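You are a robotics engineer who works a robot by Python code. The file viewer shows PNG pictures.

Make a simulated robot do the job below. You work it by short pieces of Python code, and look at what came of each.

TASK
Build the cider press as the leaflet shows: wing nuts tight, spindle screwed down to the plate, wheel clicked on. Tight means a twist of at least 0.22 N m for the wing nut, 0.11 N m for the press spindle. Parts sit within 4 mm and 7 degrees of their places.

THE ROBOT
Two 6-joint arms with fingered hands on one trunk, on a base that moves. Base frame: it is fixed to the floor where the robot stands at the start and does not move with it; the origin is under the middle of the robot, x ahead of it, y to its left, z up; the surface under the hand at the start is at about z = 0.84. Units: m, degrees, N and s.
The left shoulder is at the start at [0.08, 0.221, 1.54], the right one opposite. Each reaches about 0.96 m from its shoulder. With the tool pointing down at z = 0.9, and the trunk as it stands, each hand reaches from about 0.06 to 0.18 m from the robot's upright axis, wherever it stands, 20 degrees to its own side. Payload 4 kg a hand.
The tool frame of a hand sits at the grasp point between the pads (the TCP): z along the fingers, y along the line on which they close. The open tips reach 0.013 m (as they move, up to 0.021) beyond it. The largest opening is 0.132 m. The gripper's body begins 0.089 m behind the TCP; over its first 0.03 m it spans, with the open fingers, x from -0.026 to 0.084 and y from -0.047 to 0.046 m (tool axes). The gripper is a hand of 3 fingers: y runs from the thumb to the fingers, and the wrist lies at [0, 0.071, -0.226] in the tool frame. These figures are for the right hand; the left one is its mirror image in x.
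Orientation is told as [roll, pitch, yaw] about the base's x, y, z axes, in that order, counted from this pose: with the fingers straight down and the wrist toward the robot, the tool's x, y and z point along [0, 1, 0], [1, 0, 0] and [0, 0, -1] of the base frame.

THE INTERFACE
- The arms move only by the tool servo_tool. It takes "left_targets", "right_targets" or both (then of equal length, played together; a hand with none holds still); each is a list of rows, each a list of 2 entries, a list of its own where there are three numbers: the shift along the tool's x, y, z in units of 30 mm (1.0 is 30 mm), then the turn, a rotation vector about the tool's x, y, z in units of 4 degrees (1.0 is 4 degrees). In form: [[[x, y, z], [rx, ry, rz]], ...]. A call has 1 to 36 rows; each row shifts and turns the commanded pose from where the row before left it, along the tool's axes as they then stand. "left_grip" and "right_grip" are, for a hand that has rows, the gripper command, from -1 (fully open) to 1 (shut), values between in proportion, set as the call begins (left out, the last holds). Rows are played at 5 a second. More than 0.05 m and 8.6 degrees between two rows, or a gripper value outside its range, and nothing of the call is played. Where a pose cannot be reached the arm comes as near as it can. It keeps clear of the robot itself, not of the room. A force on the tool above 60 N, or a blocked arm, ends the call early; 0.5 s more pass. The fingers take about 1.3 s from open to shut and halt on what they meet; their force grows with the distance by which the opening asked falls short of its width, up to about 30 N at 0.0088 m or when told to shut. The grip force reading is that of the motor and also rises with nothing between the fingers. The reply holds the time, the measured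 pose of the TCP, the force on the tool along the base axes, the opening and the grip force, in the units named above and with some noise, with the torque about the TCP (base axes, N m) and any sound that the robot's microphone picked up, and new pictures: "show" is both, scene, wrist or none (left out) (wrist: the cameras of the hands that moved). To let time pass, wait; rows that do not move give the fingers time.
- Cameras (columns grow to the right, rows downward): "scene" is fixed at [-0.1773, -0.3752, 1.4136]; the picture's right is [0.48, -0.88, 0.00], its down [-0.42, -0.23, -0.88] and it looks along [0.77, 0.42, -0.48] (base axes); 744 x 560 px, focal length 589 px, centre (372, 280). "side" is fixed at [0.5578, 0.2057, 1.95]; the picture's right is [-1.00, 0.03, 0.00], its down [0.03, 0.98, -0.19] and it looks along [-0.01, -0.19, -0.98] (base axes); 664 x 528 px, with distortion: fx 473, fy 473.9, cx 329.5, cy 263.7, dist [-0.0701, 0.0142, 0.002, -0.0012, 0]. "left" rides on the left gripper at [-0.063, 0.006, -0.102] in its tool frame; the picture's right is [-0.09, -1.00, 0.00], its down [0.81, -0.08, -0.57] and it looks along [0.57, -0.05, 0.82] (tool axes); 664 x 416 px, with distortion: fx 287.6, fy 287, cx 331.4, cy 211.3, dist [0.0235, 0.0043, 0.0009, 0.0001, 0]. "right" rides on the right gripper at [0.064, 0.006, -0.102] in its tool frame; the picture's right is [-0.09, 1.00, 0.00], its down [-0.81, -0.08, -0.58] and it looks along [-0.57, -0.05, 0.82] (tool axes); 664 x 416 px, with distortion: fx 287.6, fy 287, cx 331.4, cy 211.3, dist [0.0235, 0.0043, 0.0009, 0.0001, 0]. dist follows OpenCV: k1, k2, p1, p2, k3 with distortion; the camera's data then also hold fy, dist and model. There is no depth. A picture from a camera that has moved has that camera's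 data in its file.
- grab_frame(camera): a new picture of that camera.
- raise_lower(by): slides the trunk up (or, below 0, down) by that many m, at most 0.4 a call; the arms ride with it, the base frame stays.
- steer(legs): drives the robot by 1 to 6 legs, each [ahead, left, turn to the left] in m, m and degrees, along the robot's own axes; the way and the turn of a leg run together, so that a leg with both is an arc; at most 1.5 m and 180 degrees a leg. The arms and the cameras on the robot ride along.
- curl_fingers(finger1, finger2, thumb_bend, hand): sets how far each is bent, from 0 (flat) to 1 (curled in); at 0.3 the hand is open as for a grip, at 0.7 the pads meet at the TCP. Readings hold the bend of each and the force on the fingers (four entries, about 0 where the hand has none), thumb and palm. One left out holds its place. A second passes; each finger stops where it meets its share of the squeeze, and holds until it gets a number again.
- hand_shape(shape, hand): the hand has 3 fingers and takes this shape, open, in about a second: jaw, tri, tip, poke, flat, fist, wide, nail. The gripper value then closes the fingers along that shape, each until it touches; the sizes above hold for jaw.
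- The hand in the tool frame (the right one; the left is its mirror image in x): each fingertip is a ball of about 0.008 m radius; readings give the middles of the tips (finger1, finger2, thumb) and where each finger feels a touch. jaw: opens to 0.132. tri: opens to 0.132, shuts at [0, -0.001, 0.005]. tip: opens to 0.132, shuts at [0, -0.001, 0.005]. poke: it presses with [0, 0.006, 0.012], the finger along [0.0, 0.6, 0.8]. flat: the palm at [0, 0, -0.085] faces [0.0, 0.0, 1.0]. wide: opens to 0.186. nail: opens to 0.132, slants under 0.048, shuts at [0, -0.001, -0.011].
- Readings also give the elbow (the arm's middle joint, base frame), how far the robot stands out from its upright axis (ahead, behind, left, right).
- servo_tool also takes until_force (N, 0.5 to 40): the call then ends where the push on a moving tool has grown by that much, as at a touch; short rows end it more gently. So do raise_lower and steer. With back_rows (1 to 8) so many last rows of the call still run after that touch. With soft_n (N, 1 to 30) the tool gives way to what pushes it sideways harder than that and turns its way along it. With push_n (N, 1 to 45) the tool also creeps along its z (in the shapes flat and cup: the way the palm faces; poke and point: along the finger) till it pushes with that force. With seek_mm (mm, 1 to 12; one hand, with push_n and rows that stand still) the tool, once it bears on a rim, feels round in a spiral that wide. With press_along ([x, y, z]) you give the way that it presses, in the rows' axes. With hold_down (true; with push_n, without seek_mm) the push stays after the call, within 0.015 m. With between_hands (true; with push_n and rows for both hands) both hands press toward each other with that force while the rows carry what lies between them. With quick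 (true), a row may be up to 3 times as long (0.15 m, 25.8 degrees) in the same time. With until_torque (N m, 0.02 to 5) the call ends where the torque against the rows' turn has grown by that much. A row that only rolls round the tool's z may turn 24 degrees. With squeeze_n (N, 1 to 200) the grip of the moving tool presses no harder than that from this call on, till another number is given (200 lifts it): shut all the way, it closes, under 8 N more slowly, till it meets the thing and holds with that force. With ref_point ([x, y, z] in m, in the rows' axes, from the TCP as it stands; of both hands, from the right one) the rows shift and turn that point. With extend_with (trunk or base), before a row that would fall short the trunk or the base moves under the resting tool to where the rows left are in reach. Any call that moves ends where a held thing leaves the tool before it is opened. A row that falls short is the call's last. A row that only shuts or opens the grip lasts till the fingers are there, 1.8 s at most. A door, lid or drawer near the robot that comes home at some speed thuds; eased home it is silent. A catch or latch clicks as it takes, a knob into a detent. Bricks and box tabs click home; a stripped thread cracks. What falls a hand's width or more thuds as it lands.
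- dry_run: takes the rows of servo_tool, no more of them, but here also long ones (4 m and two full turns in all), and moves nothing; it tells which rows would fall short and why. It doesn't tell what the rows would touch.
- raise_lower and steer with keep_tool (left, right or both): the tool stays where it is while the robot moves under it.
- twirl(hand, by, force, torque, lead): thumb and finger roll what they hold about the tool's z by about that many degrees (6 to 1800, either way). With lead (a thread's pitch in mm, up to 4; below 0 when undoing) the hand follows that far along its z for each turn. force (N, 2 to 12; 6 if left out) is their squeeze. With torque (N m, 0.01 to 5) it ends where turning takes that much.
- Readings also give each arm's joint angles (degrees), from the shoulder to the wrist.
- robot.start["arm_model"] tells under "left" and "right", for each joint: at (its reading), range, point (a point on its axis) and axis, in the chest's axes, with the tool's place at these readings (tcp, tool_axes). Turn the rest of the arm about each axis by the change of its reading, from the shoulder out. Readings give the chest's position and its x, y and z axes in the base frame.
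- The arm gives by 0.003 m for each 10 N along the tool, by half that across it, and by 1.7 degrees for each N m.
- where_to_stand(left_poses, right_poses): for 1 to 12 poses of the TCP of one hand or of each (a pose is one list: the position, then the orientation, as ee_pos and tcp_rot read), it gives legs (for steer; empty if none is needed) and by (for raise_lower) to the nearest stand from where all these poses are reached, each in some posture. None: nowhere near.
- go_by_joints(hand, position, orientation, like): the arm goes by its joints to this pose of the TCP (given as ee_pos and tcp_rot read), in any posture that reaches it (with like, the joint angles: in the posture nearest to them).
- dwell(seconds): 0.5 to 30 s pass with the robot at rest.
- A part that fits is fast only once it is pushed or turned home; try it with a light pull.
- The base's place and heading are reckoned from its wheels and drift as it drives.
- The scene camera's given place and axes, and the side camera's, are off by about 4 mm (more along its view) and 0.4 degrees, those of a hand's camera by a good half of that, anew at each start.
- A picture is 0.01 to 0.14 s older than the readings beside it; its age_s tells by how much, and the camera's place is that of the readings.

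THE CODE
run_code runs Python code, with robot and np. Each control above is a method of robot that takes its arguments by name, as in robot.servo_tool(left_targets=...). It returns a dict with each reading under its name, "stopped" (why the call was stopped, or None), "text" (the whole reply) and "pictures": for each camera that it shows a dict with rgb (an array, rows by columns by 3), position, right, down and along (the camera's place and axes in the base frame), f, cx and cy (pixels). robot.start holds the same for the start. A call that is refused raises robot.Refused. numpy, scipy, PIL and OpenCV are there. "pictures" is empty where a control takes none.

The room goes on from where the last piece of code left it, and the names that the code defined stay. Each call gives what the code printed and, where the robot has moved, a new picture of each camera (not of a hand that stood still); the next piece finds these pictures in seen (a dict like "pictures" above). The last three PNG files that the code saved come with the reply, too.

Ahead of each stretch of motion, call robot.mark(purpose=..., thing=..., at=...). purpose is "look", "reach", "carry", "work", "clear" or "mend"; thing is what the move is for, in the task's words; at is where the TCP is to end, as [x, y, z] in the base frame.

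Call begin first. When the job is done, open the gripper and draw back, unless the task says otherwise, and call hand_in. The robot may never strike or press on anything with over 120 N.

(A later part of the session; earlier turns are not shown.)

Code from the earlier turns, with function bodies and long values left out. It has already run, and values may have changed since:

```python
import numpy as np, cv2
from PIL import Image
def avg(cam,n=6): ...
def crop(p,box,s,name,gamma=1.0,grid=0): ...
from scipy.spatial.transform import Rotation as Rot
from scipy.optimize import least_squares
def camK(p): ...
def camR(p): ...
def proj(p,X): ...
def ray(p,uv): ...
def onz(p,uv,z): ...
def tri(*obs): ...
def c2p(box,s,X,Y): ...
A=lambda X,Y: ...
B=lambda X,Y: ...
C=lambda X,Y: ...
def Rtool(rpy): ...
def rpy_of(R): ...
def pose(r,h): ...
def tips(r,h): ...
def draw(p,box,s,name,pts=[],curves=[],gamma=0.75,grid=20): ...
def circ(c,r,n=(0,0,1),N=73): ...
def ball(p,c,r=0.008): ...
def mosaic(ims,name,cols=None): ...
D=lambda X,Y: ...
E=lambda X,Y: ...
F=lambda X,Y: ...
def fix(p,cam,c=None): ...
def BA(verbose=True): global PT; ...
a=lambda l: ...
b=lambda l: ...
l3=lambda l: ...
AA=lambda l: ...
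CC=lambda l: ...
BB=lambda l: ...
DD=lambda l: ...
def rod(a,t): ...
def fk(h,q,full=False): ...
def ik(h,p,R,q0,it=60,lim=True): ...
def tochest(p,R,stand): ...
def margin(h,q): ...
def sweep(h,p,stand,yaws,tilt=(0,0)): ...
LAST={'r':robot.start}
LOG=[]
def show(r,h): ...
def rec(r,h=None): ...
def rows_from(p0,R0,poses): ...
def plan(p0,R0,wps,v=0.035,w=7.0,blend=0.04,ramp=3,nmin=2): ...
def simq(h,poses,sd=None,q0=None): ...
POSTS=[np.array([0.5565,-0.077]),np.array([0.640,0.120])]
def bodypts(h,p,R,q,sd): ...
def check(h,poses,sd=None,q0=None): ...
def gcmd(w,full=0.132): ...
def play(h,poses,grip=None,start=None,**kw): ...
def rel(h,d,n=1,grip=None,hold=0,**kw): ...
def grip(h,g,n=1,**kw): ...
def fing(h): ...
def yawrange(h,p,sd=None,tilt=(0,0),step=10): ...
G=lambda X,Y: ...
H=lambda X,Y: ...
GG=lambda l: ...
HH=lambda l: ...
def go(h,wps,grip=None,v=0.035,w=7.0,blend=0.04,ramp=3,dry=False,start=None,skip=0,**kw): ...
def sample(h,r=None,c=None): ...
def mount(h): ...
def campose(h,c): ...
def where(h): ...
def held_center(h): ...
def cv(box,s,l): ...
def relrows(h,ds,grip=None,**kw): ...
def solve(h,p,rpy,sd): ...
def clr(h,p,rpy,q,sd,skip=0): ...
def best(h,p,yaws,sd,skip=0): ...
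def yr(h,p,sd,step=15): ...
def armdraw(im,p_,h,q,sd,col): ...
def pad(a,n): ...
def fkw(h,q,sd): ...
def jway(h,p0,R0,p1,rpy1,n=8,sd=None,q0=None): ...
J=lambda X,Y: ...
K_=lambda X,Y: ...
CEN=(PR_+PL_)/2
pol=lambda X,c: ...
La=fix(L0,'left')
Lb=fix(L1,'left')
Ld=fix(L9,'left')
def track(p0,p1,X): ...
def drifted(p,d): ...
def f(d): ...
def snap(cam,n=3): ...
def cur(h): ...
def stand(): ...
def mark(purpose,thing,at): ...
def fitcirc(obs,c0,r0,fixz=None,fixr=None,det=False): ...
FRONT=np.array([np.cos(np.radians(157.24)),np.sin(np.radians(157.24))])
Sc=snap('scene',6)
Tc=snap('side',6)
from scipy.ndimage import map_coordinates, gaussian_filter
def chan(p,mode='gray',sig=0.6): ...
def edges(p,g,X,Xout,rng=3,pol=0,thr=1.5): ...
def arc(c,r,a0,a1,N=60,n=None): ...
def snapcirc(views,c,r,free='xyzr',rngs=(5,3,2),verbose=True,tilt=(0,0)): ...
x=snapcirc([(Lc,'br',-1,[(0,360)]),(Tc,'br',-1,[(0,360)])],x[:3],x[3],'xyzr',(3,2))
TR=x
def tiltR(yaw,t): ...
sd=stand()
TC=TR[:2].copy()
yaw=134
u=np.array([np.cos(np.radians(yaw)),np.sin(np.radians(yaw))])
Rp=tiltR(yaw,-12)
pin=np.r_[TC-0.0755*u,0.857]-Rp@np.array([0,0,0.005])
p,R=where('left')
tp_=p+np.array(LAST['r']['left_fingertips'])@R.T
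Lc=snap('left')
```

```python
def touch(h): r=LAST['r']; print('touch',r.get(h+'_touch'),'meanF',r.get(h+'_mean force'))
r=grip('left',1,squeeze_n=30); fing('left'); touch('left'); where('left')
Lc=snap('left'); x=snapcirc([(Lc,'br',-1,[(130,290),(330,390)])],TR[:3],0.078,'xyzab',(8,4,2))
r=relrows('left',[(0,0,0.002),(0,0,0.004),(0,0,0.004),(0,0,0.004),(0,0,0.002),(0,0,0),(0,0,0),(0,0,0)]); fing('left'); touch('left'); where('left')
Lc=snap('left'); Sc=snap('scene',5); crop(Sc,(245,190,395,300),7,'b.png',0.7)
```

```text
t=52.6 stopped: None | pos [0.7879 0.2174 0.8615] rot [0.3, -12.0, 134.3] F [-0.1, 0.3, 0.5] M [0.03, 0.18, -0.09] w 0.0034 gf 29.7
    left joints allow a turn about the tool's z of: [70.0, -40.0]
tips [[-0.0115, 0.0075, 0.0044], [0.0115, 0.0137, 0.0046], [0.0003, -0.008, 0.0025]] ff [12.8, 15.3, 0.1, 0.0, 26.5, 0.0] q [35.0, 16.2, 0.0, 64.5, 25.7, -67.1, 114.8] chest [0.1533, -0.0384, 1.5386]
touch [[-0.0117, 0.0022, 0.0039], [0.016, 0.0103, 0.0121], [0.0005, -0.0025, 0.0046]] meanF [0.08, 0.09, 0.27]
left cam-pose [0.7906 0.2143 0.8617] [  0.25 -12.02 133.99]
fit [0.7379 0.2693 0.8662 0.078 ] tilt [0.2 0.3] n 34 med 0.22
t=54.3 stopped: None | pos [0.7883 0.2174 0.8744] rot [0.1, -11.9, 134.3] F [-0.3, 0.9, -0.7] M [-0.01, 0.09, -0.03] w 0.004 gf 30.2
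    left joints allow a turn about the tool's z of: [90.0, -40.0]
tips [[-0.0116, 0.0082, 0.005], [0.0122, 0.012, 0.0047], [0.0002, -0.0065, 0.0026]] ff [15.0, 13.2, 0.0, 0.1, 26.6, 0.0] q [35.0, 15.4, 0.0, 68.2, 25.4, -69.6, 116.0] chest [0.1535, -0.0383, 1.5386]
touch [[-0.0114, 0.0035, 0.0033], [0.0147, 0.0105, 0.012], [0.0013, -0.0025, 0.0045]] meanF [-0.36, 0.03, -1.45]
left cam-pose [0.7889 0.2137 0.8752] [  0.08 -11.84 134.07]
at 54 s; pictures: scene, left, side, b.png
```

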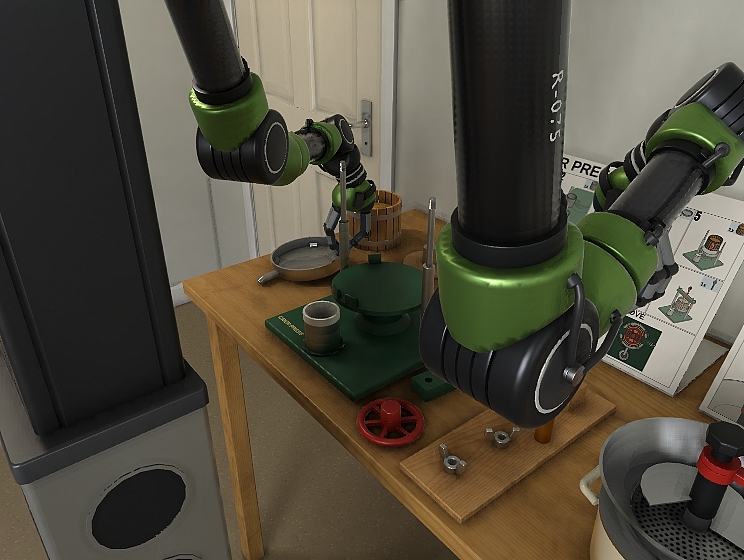

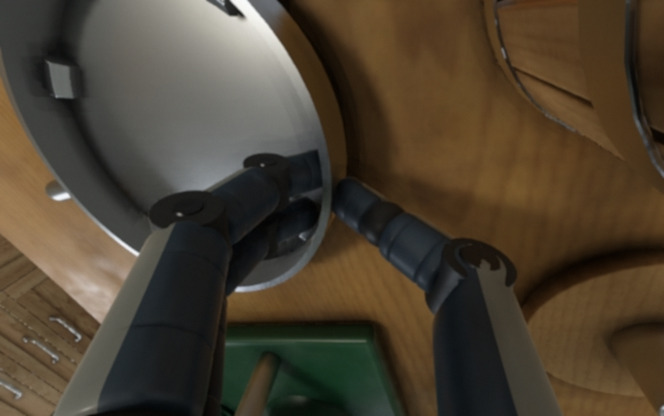

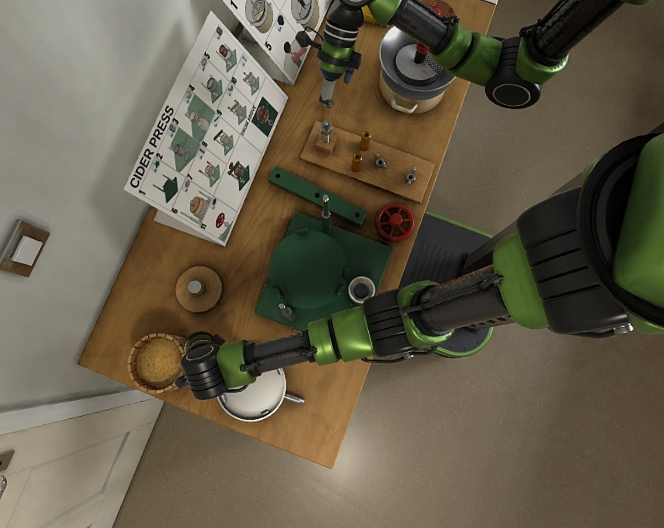

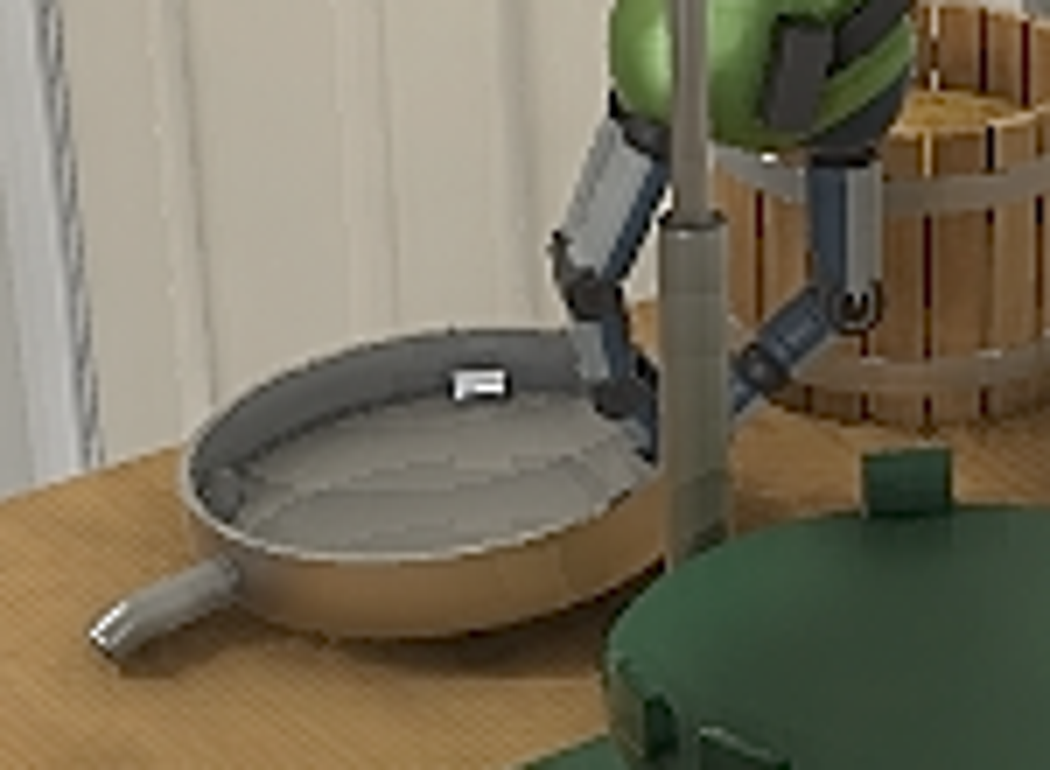

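```python
Tc=snap('side',5)
x=snapcirc([(Lc,'br',-1,[(100,290),(330,390)]),(Tc,'br',-1,[(60,230)]),(Sc,'br',-1,[(20,140)])],(0.7364,0.2693,0.873),0.078,'xyzab',(6,4,2),tilt=(-0.06,0.06))
draw(Lc,(0,0,664,416),1.8,'a.png',[],[arc(x[:3],0.078,0,360,90,x[4:])]);
draw(Sc,(245,190,395,300),7,'b.png',[],[arc(x[:3],0.078,0,360,90,x[4:])]);
print(arc(x[:3],0.078,134,314,2,x[4:]))
p,R=cur('left'); print(p+np.array(LAST['r']['left_fingertips'])@R.T); print(p+np.array(LAST['r']['left_touch'])@R.T)
for e in LOG[-6:]: print(e['clock'],e['left_bend'],e['left_fingertips'])
print([ (k,v) for k,v in LAST['r'].items() if k.startswith('left')])
```

```text
fit [0.7362 0.27   0.8741 0.078 ] tilt [-3.2  4.9] n 104 med 0.24
[[0.6823 0.3257 0.8663]
 [0.7902 0.2142 0.8819]]
[[0.7909 0.2283 0.872 ]
 [0.7713 0.2144 0.8731]
 [0.7928 0.2094 0.8713]]
[[0.7942 0.2246 0.8727]
 [0.7695 0.2127 0.8656]
 [0.789  0.2117 0.8703]]
42.8 [0.02, 0.02, 0.19] [[-0.0116, 0.1022, -0.0123], [0.0121, 0.102, -0.0126], [-0.0002, -0.1039, -0.0149]]
44.5 [0.19, 0.19, 0.31] [[-0.0125, 0.0865, -0.0023], [0.0117, 0.0856, -0.002], [0.0, -0.0854, -0.0019]]
46.1 [0.47, 0.47, 0.56] [[-0.012, 0.0454, 0.0079], [0.0117, 0.0451, 0.0078], [0.0005, -0.0369, 0.0057]]
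50.4 [0.58, 0.58, 0.58] [[-0.0116, 0.0279, 0.006], [0.0124, 0.0281, 0.0058], [-0.0003, -0.029, 0.0049]]
52.6 [0.7, 0.67, 0.72] [[-0.0115, 0.0075, 0.0044], [0.0115, 0.0137, 0.0046], [0.0003, -0.008, 0.0025]]
54.3 [0.7, 0.67, 0.73] [[-0.0116, 0.0082, 0.005], [0.0122, 0.012, 0.0047], [0.0002, -0.0065, 0.0026]]
[('left_ee_pos', [0.7883, 0.2174, 0.8744]), ('left_tcp_rot', [0.1, -11.9, 134.3]), ('left_contact_force', [-0.3, 0.9, -0.7]), ('left_mean force', [-0.36, 0.03, -1.45]), ('left_moment', [-0.01, 0.09, -0.03]), ('left_width', 0.004), ('left_finger_force', 30.2), ('left_shape', 'wide'), ('left_bend', [0.7, 0.67, 0.73]), ('left_finger forces', [15.0, 13.2, 0.0, 0.1, 26.6, 0.0]), ('left_fingertips', [[-0.0116, 0.0082, 0.005], [0.0122, 0.012, 0.0047], [0.0002, -0.0065, 0.0026]]), ('left_touch', [[-0.0114, 0.0035, 0.0033], [0.0147, 0.0105, 0.012], [0.0013, -0.0025, 0.0045]]), ('left_joint angles', [35.0, 15.4, 0.0, 68.2, 25.4, -69.6, 116.0]), ('left_elbow', [0.441, 0.1625, 1.1899]), ("left joints allow a turn about the tool's z of", [90.0, -40.0])]
at 54 s; pictures: a.png, b.png
```

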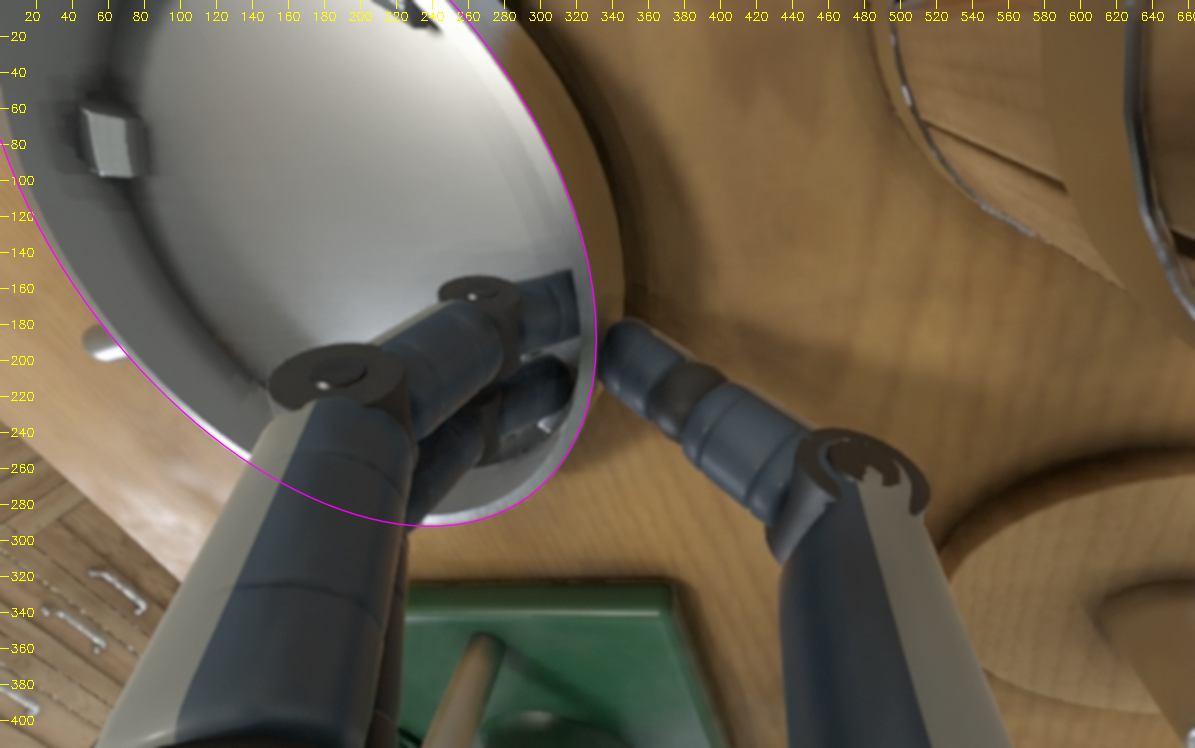

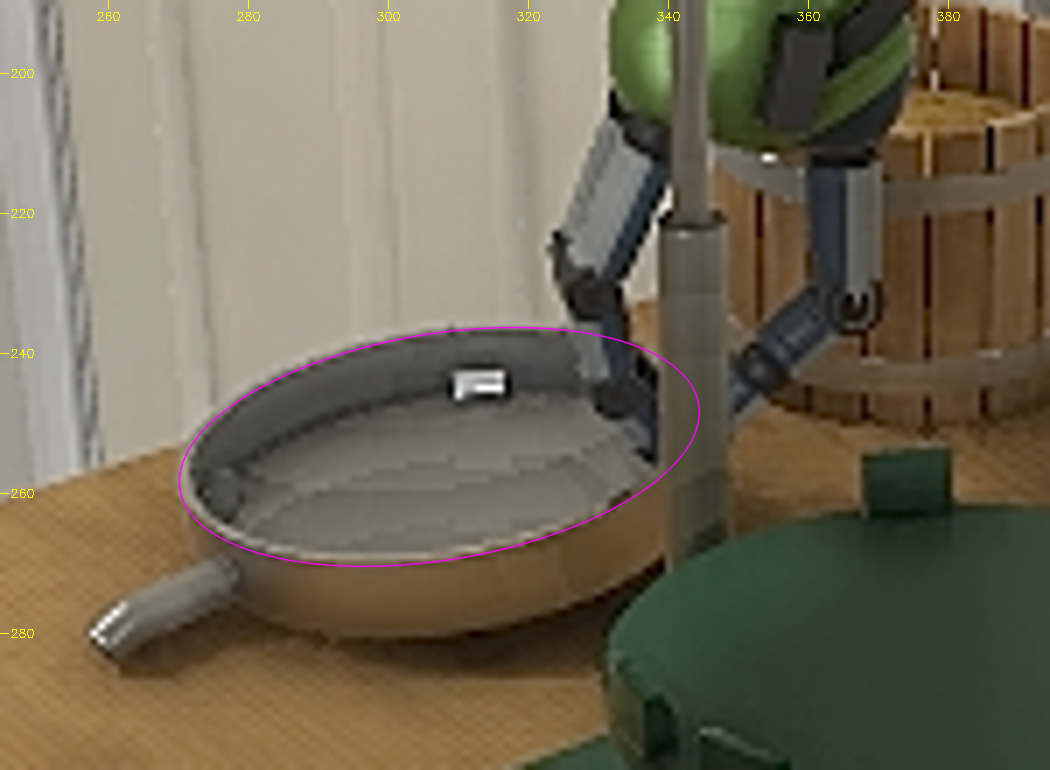

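```python
sd=stand()
for t in (-30,-35,-40):
    o=[]
    for c,z,yaw in (((0.736,0.27),0.92,134),((0.785,0.16),0.99,134),((0.785,0.05),0.99,132),((0.72,-0.015),0.99,132),(CEN,0.99,132),(CEN,0.95,132)):
        R=tiltR(yaw,t); p=np.r_[np.array(c)-0.075*np.array([np.cos(np.radians(yaw)),np.sin(np.radians(yaw))]),z]
        q,ok=solve('left',p,rpy_of(R),sd); o.append((ok,round(q[4]),round(q[5]),round(float(clr('left',p,rpy_of(R),q,sd)),3)))
    print(t,o)
p,R=cur('left'); pp=p+R@[0,0,0.005]; R2=tiltR(134,-32)
mark('carry','tray',(0.65,-0.034,0.95))
r=go('left',[(pp+[0,0,0.04]-R2@[0,0,0.005],R2)],v=0.007,w=3.5,ramp=1.5); 
r=rec(robot.dwell(seconds=0.6),'left'); fing('left'); touch('left'); p,R=where('left')
Lc=snap('left'); Sc=snap('scene',5); Tc=snap('side',5); crop(Sc,(245,170,395,290),7,'b.png',0.7)
```

```text
-30 [(True, -81, 128, 0.014), (True, -86, 141, 0.054), (True, -82, 149, 0.095), (True, -86, 158, 0.071), (True, -95, 162, 0.046), (True, -88, 161, 0.027)]
-35 [(True, -81, 130, 0.015), (True, -87, 142, 0.065), (True, -82, 150, 0.111), (True, -88, 159, 0.076), (True, -98, 162, 0.043), (True, -91, 162, 0.022)]
-40 [(True, -82, 132, 0.02), (True, -87, 143, 0.079), (True, -81, 152, 0.134), (True, -88, 160, 0.086), (True, -101, 163, 0.038), (True, -94, 163, 0.022)]
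rows 8 unreach [] min margin 35 post clear 0.010 q end [ 27.  24.  61.   6. -80. 129.]
t=56.5 stopped: None | pos [0.7896 0.2171 0.9153] rot [-0.3, -31.8, 134.4] F [0.6, -0.3, -2.7] M [-0.2, -0.16, 0.01] w 0.0031 gf 30.3
    left joints allow a turn about the tool's z of: [60.0, -40.0]
t=57.1 stopped: None | pos [0.7898 0.217  0.9154] rot [-0.3, -31.8, 134.5] F [0.0, -0.1, -2.9] M [-0.19, -0.17, -0.01] w 0.0032 gf 30.5
tips [[-0.0118, 0.0088, 0.0062], [0.0121, 0.0111, 0.0054], [-0.0002, -0.0064, 0.0017]] ff [16.7, 14.4, 0.0, 0.0, 30.1, 0.0] q [27.1, 23.0, 0.0, 62.9, 6.2, -80.2, 129.1] chest [0.1543, -0.0394, 1.5403]
touch [[-0.0118, 0.0042, 0.0031], [0.013, 0.0071, 0.0024], [-0.0003, -0.003, 0.0075]] meanF [-0.1, -0.06, -3.0]
left cam-pose [0.7926 0.2141 0.9173] [ -0.32 -31.86 134.22]
at 57 s; pictures: scene, left, side, b.png
```

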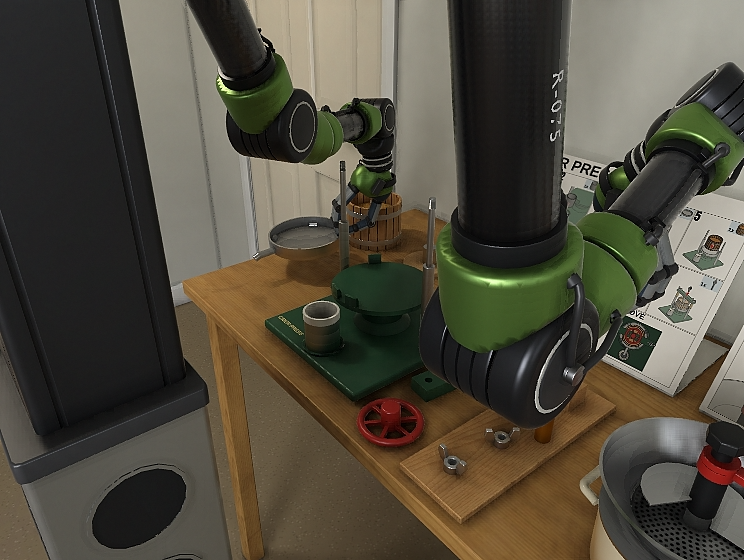

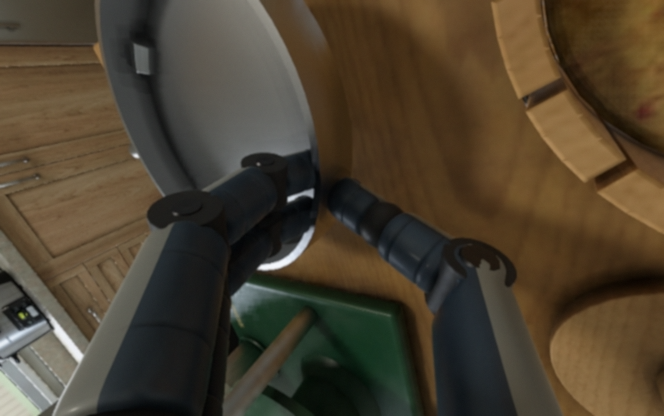

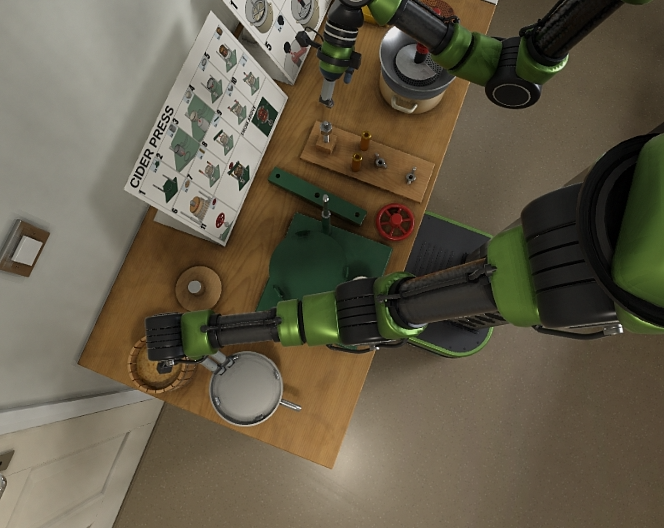

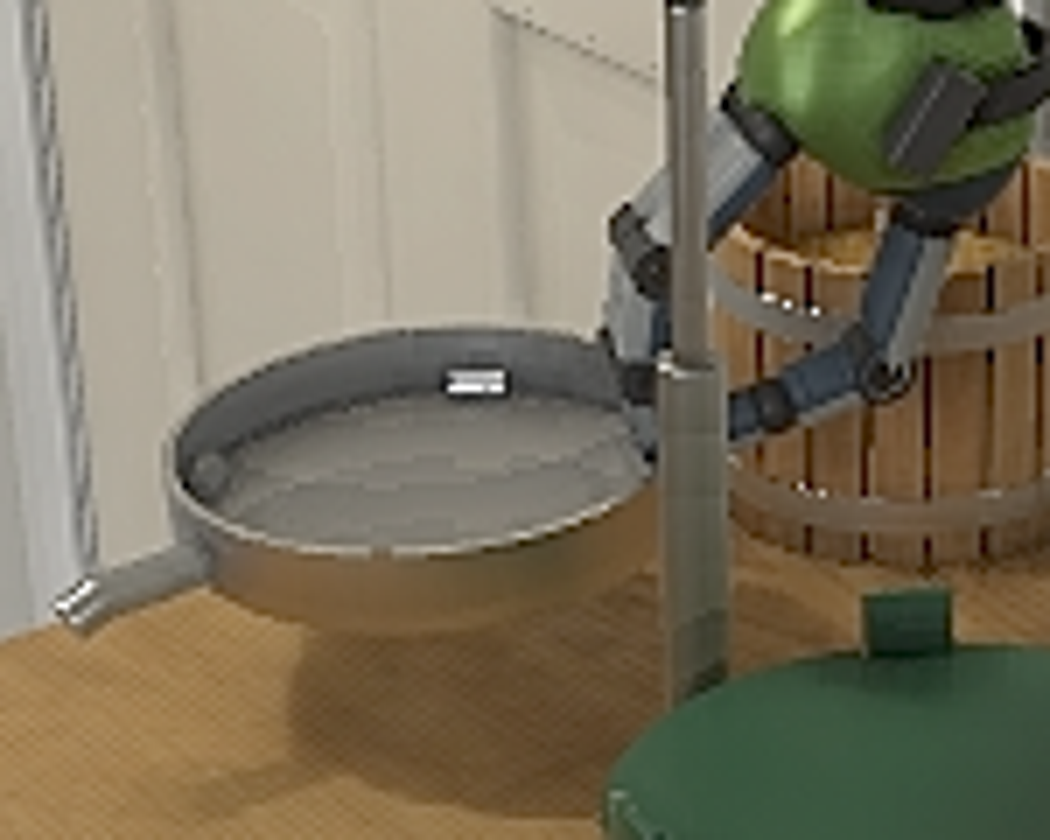

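```python
x=snapcirc([(Tc,'br',-1,[(0,290)]),(Sc,'gray',0,[(20,140),(150,270)])],(0.7364,0.2693,0.922),0.078,'xyzab',(5,3,2),tilt=(-0.02,0.02))
x=snapcirc([(Lc,'br',-1,[(90,170),(335,385)]),(Tc,'br',-1,[(0,290)]),(Sc,'br',-1,[(150,270)])],x[:3],0.078,'xyzab',(4,2,2),tilt=x[4:])
i1=draw(Lc,(0,0,400,300),2,'a.png',[],[arc(x[:3],0.078,0,360,90,x[4:])]);
i2=draw(Tc,(200,340,310,435),7,'a.png',[],[arc(x[:3],0.078,0,360,90,x[4:])]); mosaic([i1,i2],'a.png')
draw(Sc,(245,170,395,290),7,'b.png',[],[arc(x[:3],0.078,0,360,90,x[4:])]);
print(arc(x[:3],0.078,134,314,2,x[4:])); print(p+np.array(LAST['r']['left_fingertips'])@R.T)
```

```text
fit [0.7395 0.2726 0.9199 0.078 ] tilt [-2.9  1.9] n 131 med 0.23
fit [0.7394 0.2727 0.92   0.078 ] tilt [-2.3  2.4] n 120 med 0.24
[[0.6853 0.3287 0.9155]
 [0.7935 0.2167 0.9245]]
[[0.7936 0.23   0.9167]
 [0.7754 0.2145 0.9185]
 [0.7959 0.211  0.9124]]
at 57 s; pictures: a.png, b.png
```

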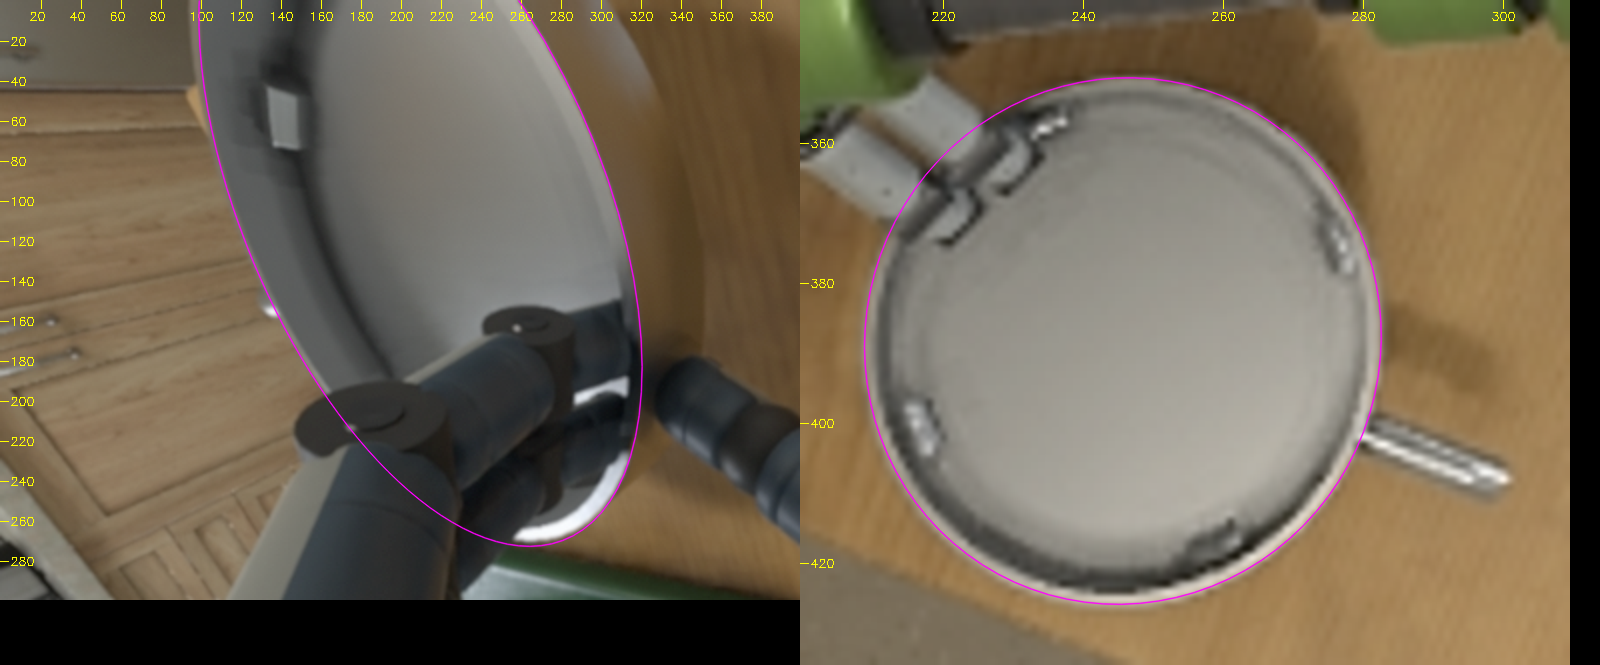

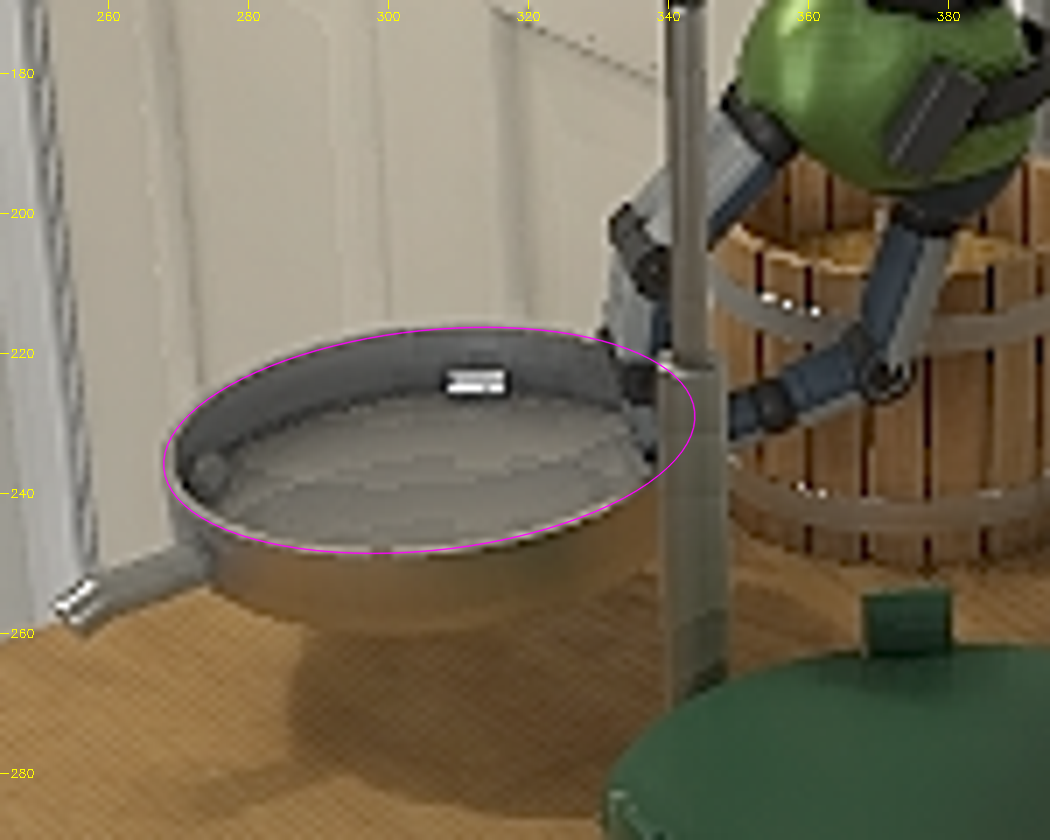

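```python
tipw=onz(Tc,c2p((200,340),7,703,488),0.901); print(pol(tipw,x[:2]))
sp_ang=pol(tipw,x[:2])[1]
Ro=Rot.from_rotvec([-x[5],x[4],0]).as_matrix()@rod([0,0,1],np.radians(sp_ang))
p,R=cur('left'); REL=(Ro.T@(p-x[:3]),Ro.T@R)     # tool in the tray's frame (origin: rim centre, x: spout)
def tool_for(c,ang,REL_=None):
    t,Rr2=REL_ or REL; Ro=rod([0,0,1],np.radians(ang)); return np.array(c)+Ro@t,Ro@Rr2
W=[tool_for(c,a_) for c,a_ in (((0.748,0.262,0.995),159),((0.785,0.16,0.998),159),((0.785,0.045,0.998),158),((*(CEN-0.125*FRONT),0.998),157.2),((*CEN,0.996),157.2),((*CEN,0.981),157.2))]
ps=go('left',W,v=0.026,blend=[0.04,0.05,0.04,0.04,0.008],dry=True)
nL=np.array([-0.926,0.376])
def leaf(X): return (X[:2]-[0.805,-0.056])@nL+0.56*(min(X[2],1.1)-0.841)
for (p_,R_),(q,ok) in zip(ps,simq('left',ps)):
    Ro_=R_@REL[1].T; c=p_-Ro_@REL[0]; sp=[c+Ro_@[s_,0,-0.015] for s_ in (0.09,0.11,0.125)]
    print(c.round(3),'tray-post %.3f'%min(np.linalg.norm(c[:2]-P_)-0.087 for P_ in POSTS),'spout %.3f'%min(np.linalg.norm(s_[:2]-P_)-0.015 for P_ in POSTS for s_ in sp),'arm %.3f'%clr('left',p_,rpy_of(R_),q,stand()),'leaf %.3f'%min(leaf(p_+R_@np.array(l))-r_ for l,r_ in (((0,-0.045,-0.045),0.012),((-0.07,0,-0.1),0.02),((0,-0.01,-0.11),0.04))),q[4:].round(0))
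```

```text
(0.1232, 156.5)
rows 23 unreach [] min margin 8 post clear 0.016 q end [ -6.  11.  89.   1. -95. 164.]
[0.74  0.272 0.924] tray-post 0.094 spout 0.172 arm 0.016 leaf 0.097 [-80. 130.]
[0.741 0.27  0.938] tray-post 0.093 spout 0.170 arm 0.022 leaf 0.101 [-82. 131.]
[0.744 0.267 0.96 ] tray-post 0.092 spout 0.166 arm 0.032 leaf 0.107 [-86. 132.]
[0.749 0.256 0.984] tray-post 0.087 spout 0.155 arm 0.040 leaf 0.109 [-89. 134.]
[0.758 0.235 0.995] tray-post 0.077 spout 0.135 arm 0.044 leaf 0.099 [-90. 137.]
[0.766 0.211 0.996] tray-post 0.068 spout 0.115 arm 0.049 leaf 0.082 [-89. 140.]
[0.774 0.187 0.997] tray-post 0.062 spout 0.095 arm 0.056 leaf 0.066 [-88. 142.]
[0.78  0.162 0.998] tray-post 0.058 spout 0.074 arm 0.065 leaf 0.052 [-86. 144.]
[0.784 0.137 0.998] tray-post 0.057 spout 0.052 arm 0.076 leaf 0.040 [-85. 146.]
[0.785 0.112 0.998] tray-post 0.057 spout 0.031 arm 0.087 leaf 0.029 [-84. 149.]
[0.785 0.087 0.998] tray-post 0.061 spout 0.015 arm 0.098 leaf 0.020 [-83. 151.]
[0.782 0.062 0.998] tray-post 0.066 spout 0.013 arm 0.108 leaf 0.013 [-82. 153.]
[0.773 0.038 0.998] tray-post 0.069 spout 0.024 arm 0.114 leaf 0.013 [-82. 155.]
[0.758 0.018 0.998] tray-post 0.069 spout 0.040 arm 0.110 leaf 0.019 [-84. 157.]
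[0.741 0.    0.998] tray-post 0.070 spout 0.059 arm 0.097 leaf 0.029 [-85. 159.]
[ 0.72  -0.014  0.998] tray-post 0.069 spout 0.078 arm 0.081 leaf 0.044 [-87. 161.]
[ 0.695 -0.016  0.998] tray-post 0.060 spout 0.090 arm 0.065 leaf 0.066 [-90. 163.]
[ 0.671 -0.008  0.997] tray-post 0.045 spout 0.093 arm 0.056 leaf 0.091 [-92. 163.]
[0.647 0.002 0.997] tray-post 0.032 spout 0.099 arm 0.049 leaf 0.116 [-94. 164.]
[0.624 0.012 0.996] tray-post 0.023 spout 0.110 arm 0.044 leaf 0.142 [-96. 164.]
[0.604 0.02  0.996] tray-post 0.020 spout 0.122 arm 0.045 leaf 0.162 [-97. 164.]
[0.599 0.022 0.985] tray-post 0.020 spout 0.125 arm 0.038 leaf 0.161 [-95. 164.]
[0.599 0.022 0.981] tray-post 0.020 spout 0.125 arm 0.036 leaf 0.159 [-95. 164.]
at 57 s; pictures: none, as the robot has not moved
```

```python
W=[tool_for(c,a_) for c,a_ in (((0.748,0.262,1.0),158),((0.80,0.15,1.005),171),((0.775,0.06,1.005),172),((0.705,-0.018,1.002),158),((*CEN,0.997),157.2),((*CEN,0.981),157.2))]
ps=go('left',W,v=0.026,blend=[0.04,0.04,0.04,0.04,0.008],dry=True); o=[]
for (p_,R_),(q,ok) in zip(ps,simq('left',ps)):
    Ro_=R_@REL[1].T; c=p_-Ro_@REL[0]; sp=[c+Ro_@[s_,0,-0.015] for s_ in (0.09,0.11,0.125)]
    o.append([min(np.linalg.norm(c[:2]-P_)-0.087 for P_ in POSTS),min(np.linalg.norm(s_[:2]-P_)-0.015 for P_ in POSTS for s_ in sp),clr('left',p_,rpy_of(R_),q,stand()),min(leaf(p_+R_@np.array(l))-r_ for l,r_ in (((0,-0.045,-0.045),0.012),((-0.07,0,-0.1),0.02),((0,-0.01,-0.11),0.04))),172-q[5]])
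o=np.array(o); print(o.min(0),o.argmin(0))
t=robot.dry_run(left_targets=rows_from(*cur('left'),ps))['text']; print(t)
if o[:,1].min()>0.017 and o[:,3].min()>0.02 and t.startswith('every'):
    r=play('left',ps); fing('left'); touch('left'); p,R=where('left')
    Lc=snap('left'); Sc=snap('scene',6); Tc=snap('side',6)
    Ro_=R@REL[1].T; c=p-Ro_@REL[0]; print(c)
    cs=[circ(c,0.078),circ((*CEN,0.93),0.088)]
    draw(Sc,(300,220,450,350),7,'a.png',[],cs,0.6); draw(Tc,(255,215,385,335),8,'b.png',[],cs,0.6); draw(Lc,(0,0,664,416),1.8,'c.png',[],cs,0.6)
```

```text
rows 23 unreach [] min margin 8 post clear 0.016 q end [ -6.  11.  89.   1. -95. 164.]
[0.02   0.0082 0.0162 0.0175 7.6661] [20 10  0 10 21]
every row is in reach
left fingertips at the last pose, as now bent (base frame): [[0.651, -0.017, 0.973], [0.633, -0.033, 0.975], [0.653, -0.036, 0.968]]
at 57 s; pictures: scene, side
```

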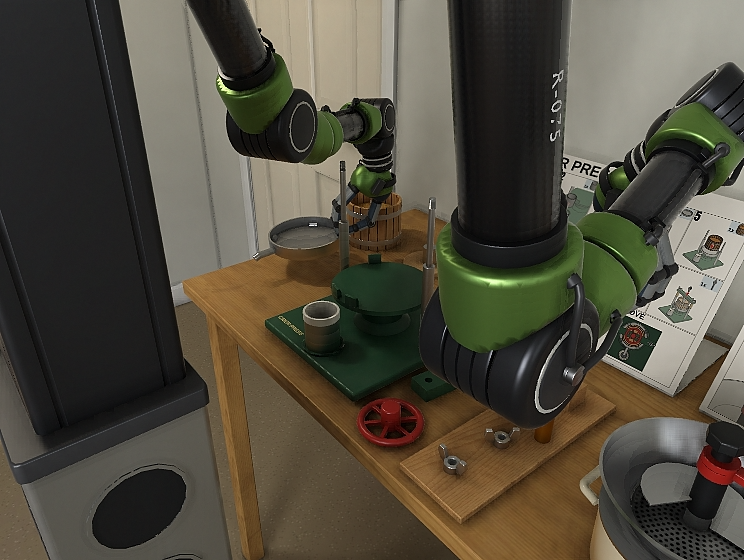

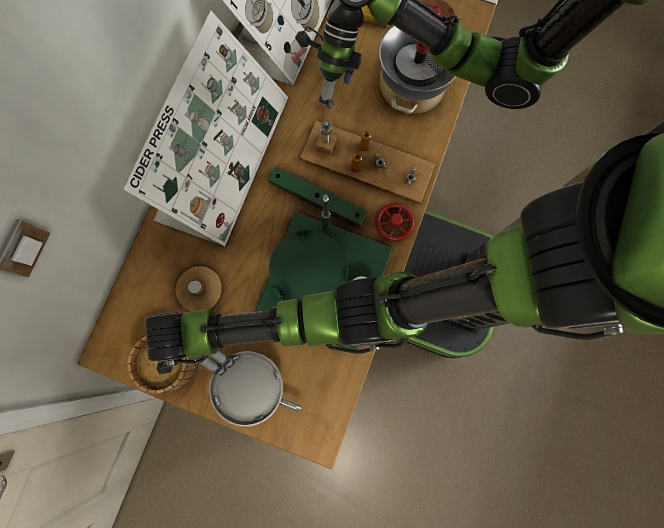

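```python
eL=np.array([0.376,0.926])
def leaf(X):
    n_=((X[:2]-[0.805,-0.056])@nL+0.56*(min(X[2],1.1)-0.841))*0.87; a_=(X[:2]-[0.805,-0.056])@eL
    return n_ if a_<0 else np.hypot(a_,max(n_,0))
W=[tool_for(c,a_) for c,a_ in (((0.75,0.262,1.0),158),((0.805,0.17,1.005),168),((0.795,0.075,1.005),171),((0.705,-0.018,1.002),158),((*CEN,0.997),157.2),((*CEN,0.981),157.2))]
ps=go('left',W,v=0.026,blend=[0.04,0.04,0.04,0.04,0.008],dry=True); o=[]
for (p_,R_),(q,ok) in zip(ps,simq('left',ps)):
    Ro_=R_@REL[1].T; c=p_-Ro_@REL[0]; sp=[c+Ro_@[s_,0,-0.015] for s_ in (0.09,0.11,0.125)]
    o.append([min(np.linalg.norm(c[:2]-P_)-0.087 for P_ in POSTS),min(np.linalg.norm(s_[:2]-P_)-0.015 for P_ in POSTS for s_ in sp),clr('left',p_,rpy_of(R_),q,stand()),min(leaf(p_+R_@np.array(l))-r_ for l,r_ in (((0,-0.045,-0.045),0.012),((-0.07,0,-0.1),0.02),((0,-0.01,-0.11),0.04))),172-q[5]])
o=np.array(o); print(o.min(0),o.argmin(0))
t=robot.dry_run(left_targets=rows_from(*cur('left'),ps))['text']; print(t)
if o[:,1].min()>0.017 and o[:,3].min()>0.02 and t.startswith('every'):
    r=play('left',ps); fing('left'); touch('left'); p,R=where('left')
    Lc=snap('left'); Sc=snap('scene',6); Tc=snap('side',6)
    Ro_=R@REL[1].T; c=p-Ro_@REL[0]; print(c)
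    cs=[circ(c,0.078),circ((*CEN,0.93),0.088)]
    draw(Sc,(300,220,450,350),7,'a.png',[],cs,0.6); draw(Tc,(255,215,385,335),8,'b.png',[],cs,0.6); draw(Lc,(0,0,664,416),1.8,'c.png',[],cs,0.6)
```

```text
rows 24 unreach [] min margin 8 post clear 0.016 q end [ -6.  11.  89.   1. -95. 164.]
[0.02   0.0175 0.0162 0.0263 7.6665] [21 10  0 14 22]
every row is in reach
left fingertips at the last pose, as now bent (base frame): [[0.651, -0.017, 0.973], [0.633, -0.033, 0.975], [0.653, -0.036, 0.968]]
t=62.9 stopped: None | pos [ 0.6488 -0.0329  0.9726] rot [-0.2, -35.1, 134.9] F [0.0, -1.0, -3.3] M [-0.21, -0.17, 0.0] w 0.0025 gf 30.2
    left joints allow a turn about the tool's z of: [60.0, -10.0]
tips [[-0.0115, 0.0079, 0.0047], [0.0121, 0.0111, 0.0054], [-0.0004, -0.0071, 0.0017]] ff [19.6, 14.3, 0.0, 0.0, 33.6, 0.0] q [-6.6, 9.9, 0.0, 90.0, 1.2, -95.1, 164.3] chest [0.153, -0.0401, 1.5401]
touch [[-0.0117, 0.0046, 0.0026], [0.0129, 0.0075, 0.003], [-0.0004, -0.003, 0.0063]] meanF None
left cam-pose [ 0.6504 -0.0367  0.9717] [ -0.18 -35.07 134.65]
[0.5969 0.0212 0.9788]
at 63 s; pictures: scene, left, side, a.png, b.png, c.png
```

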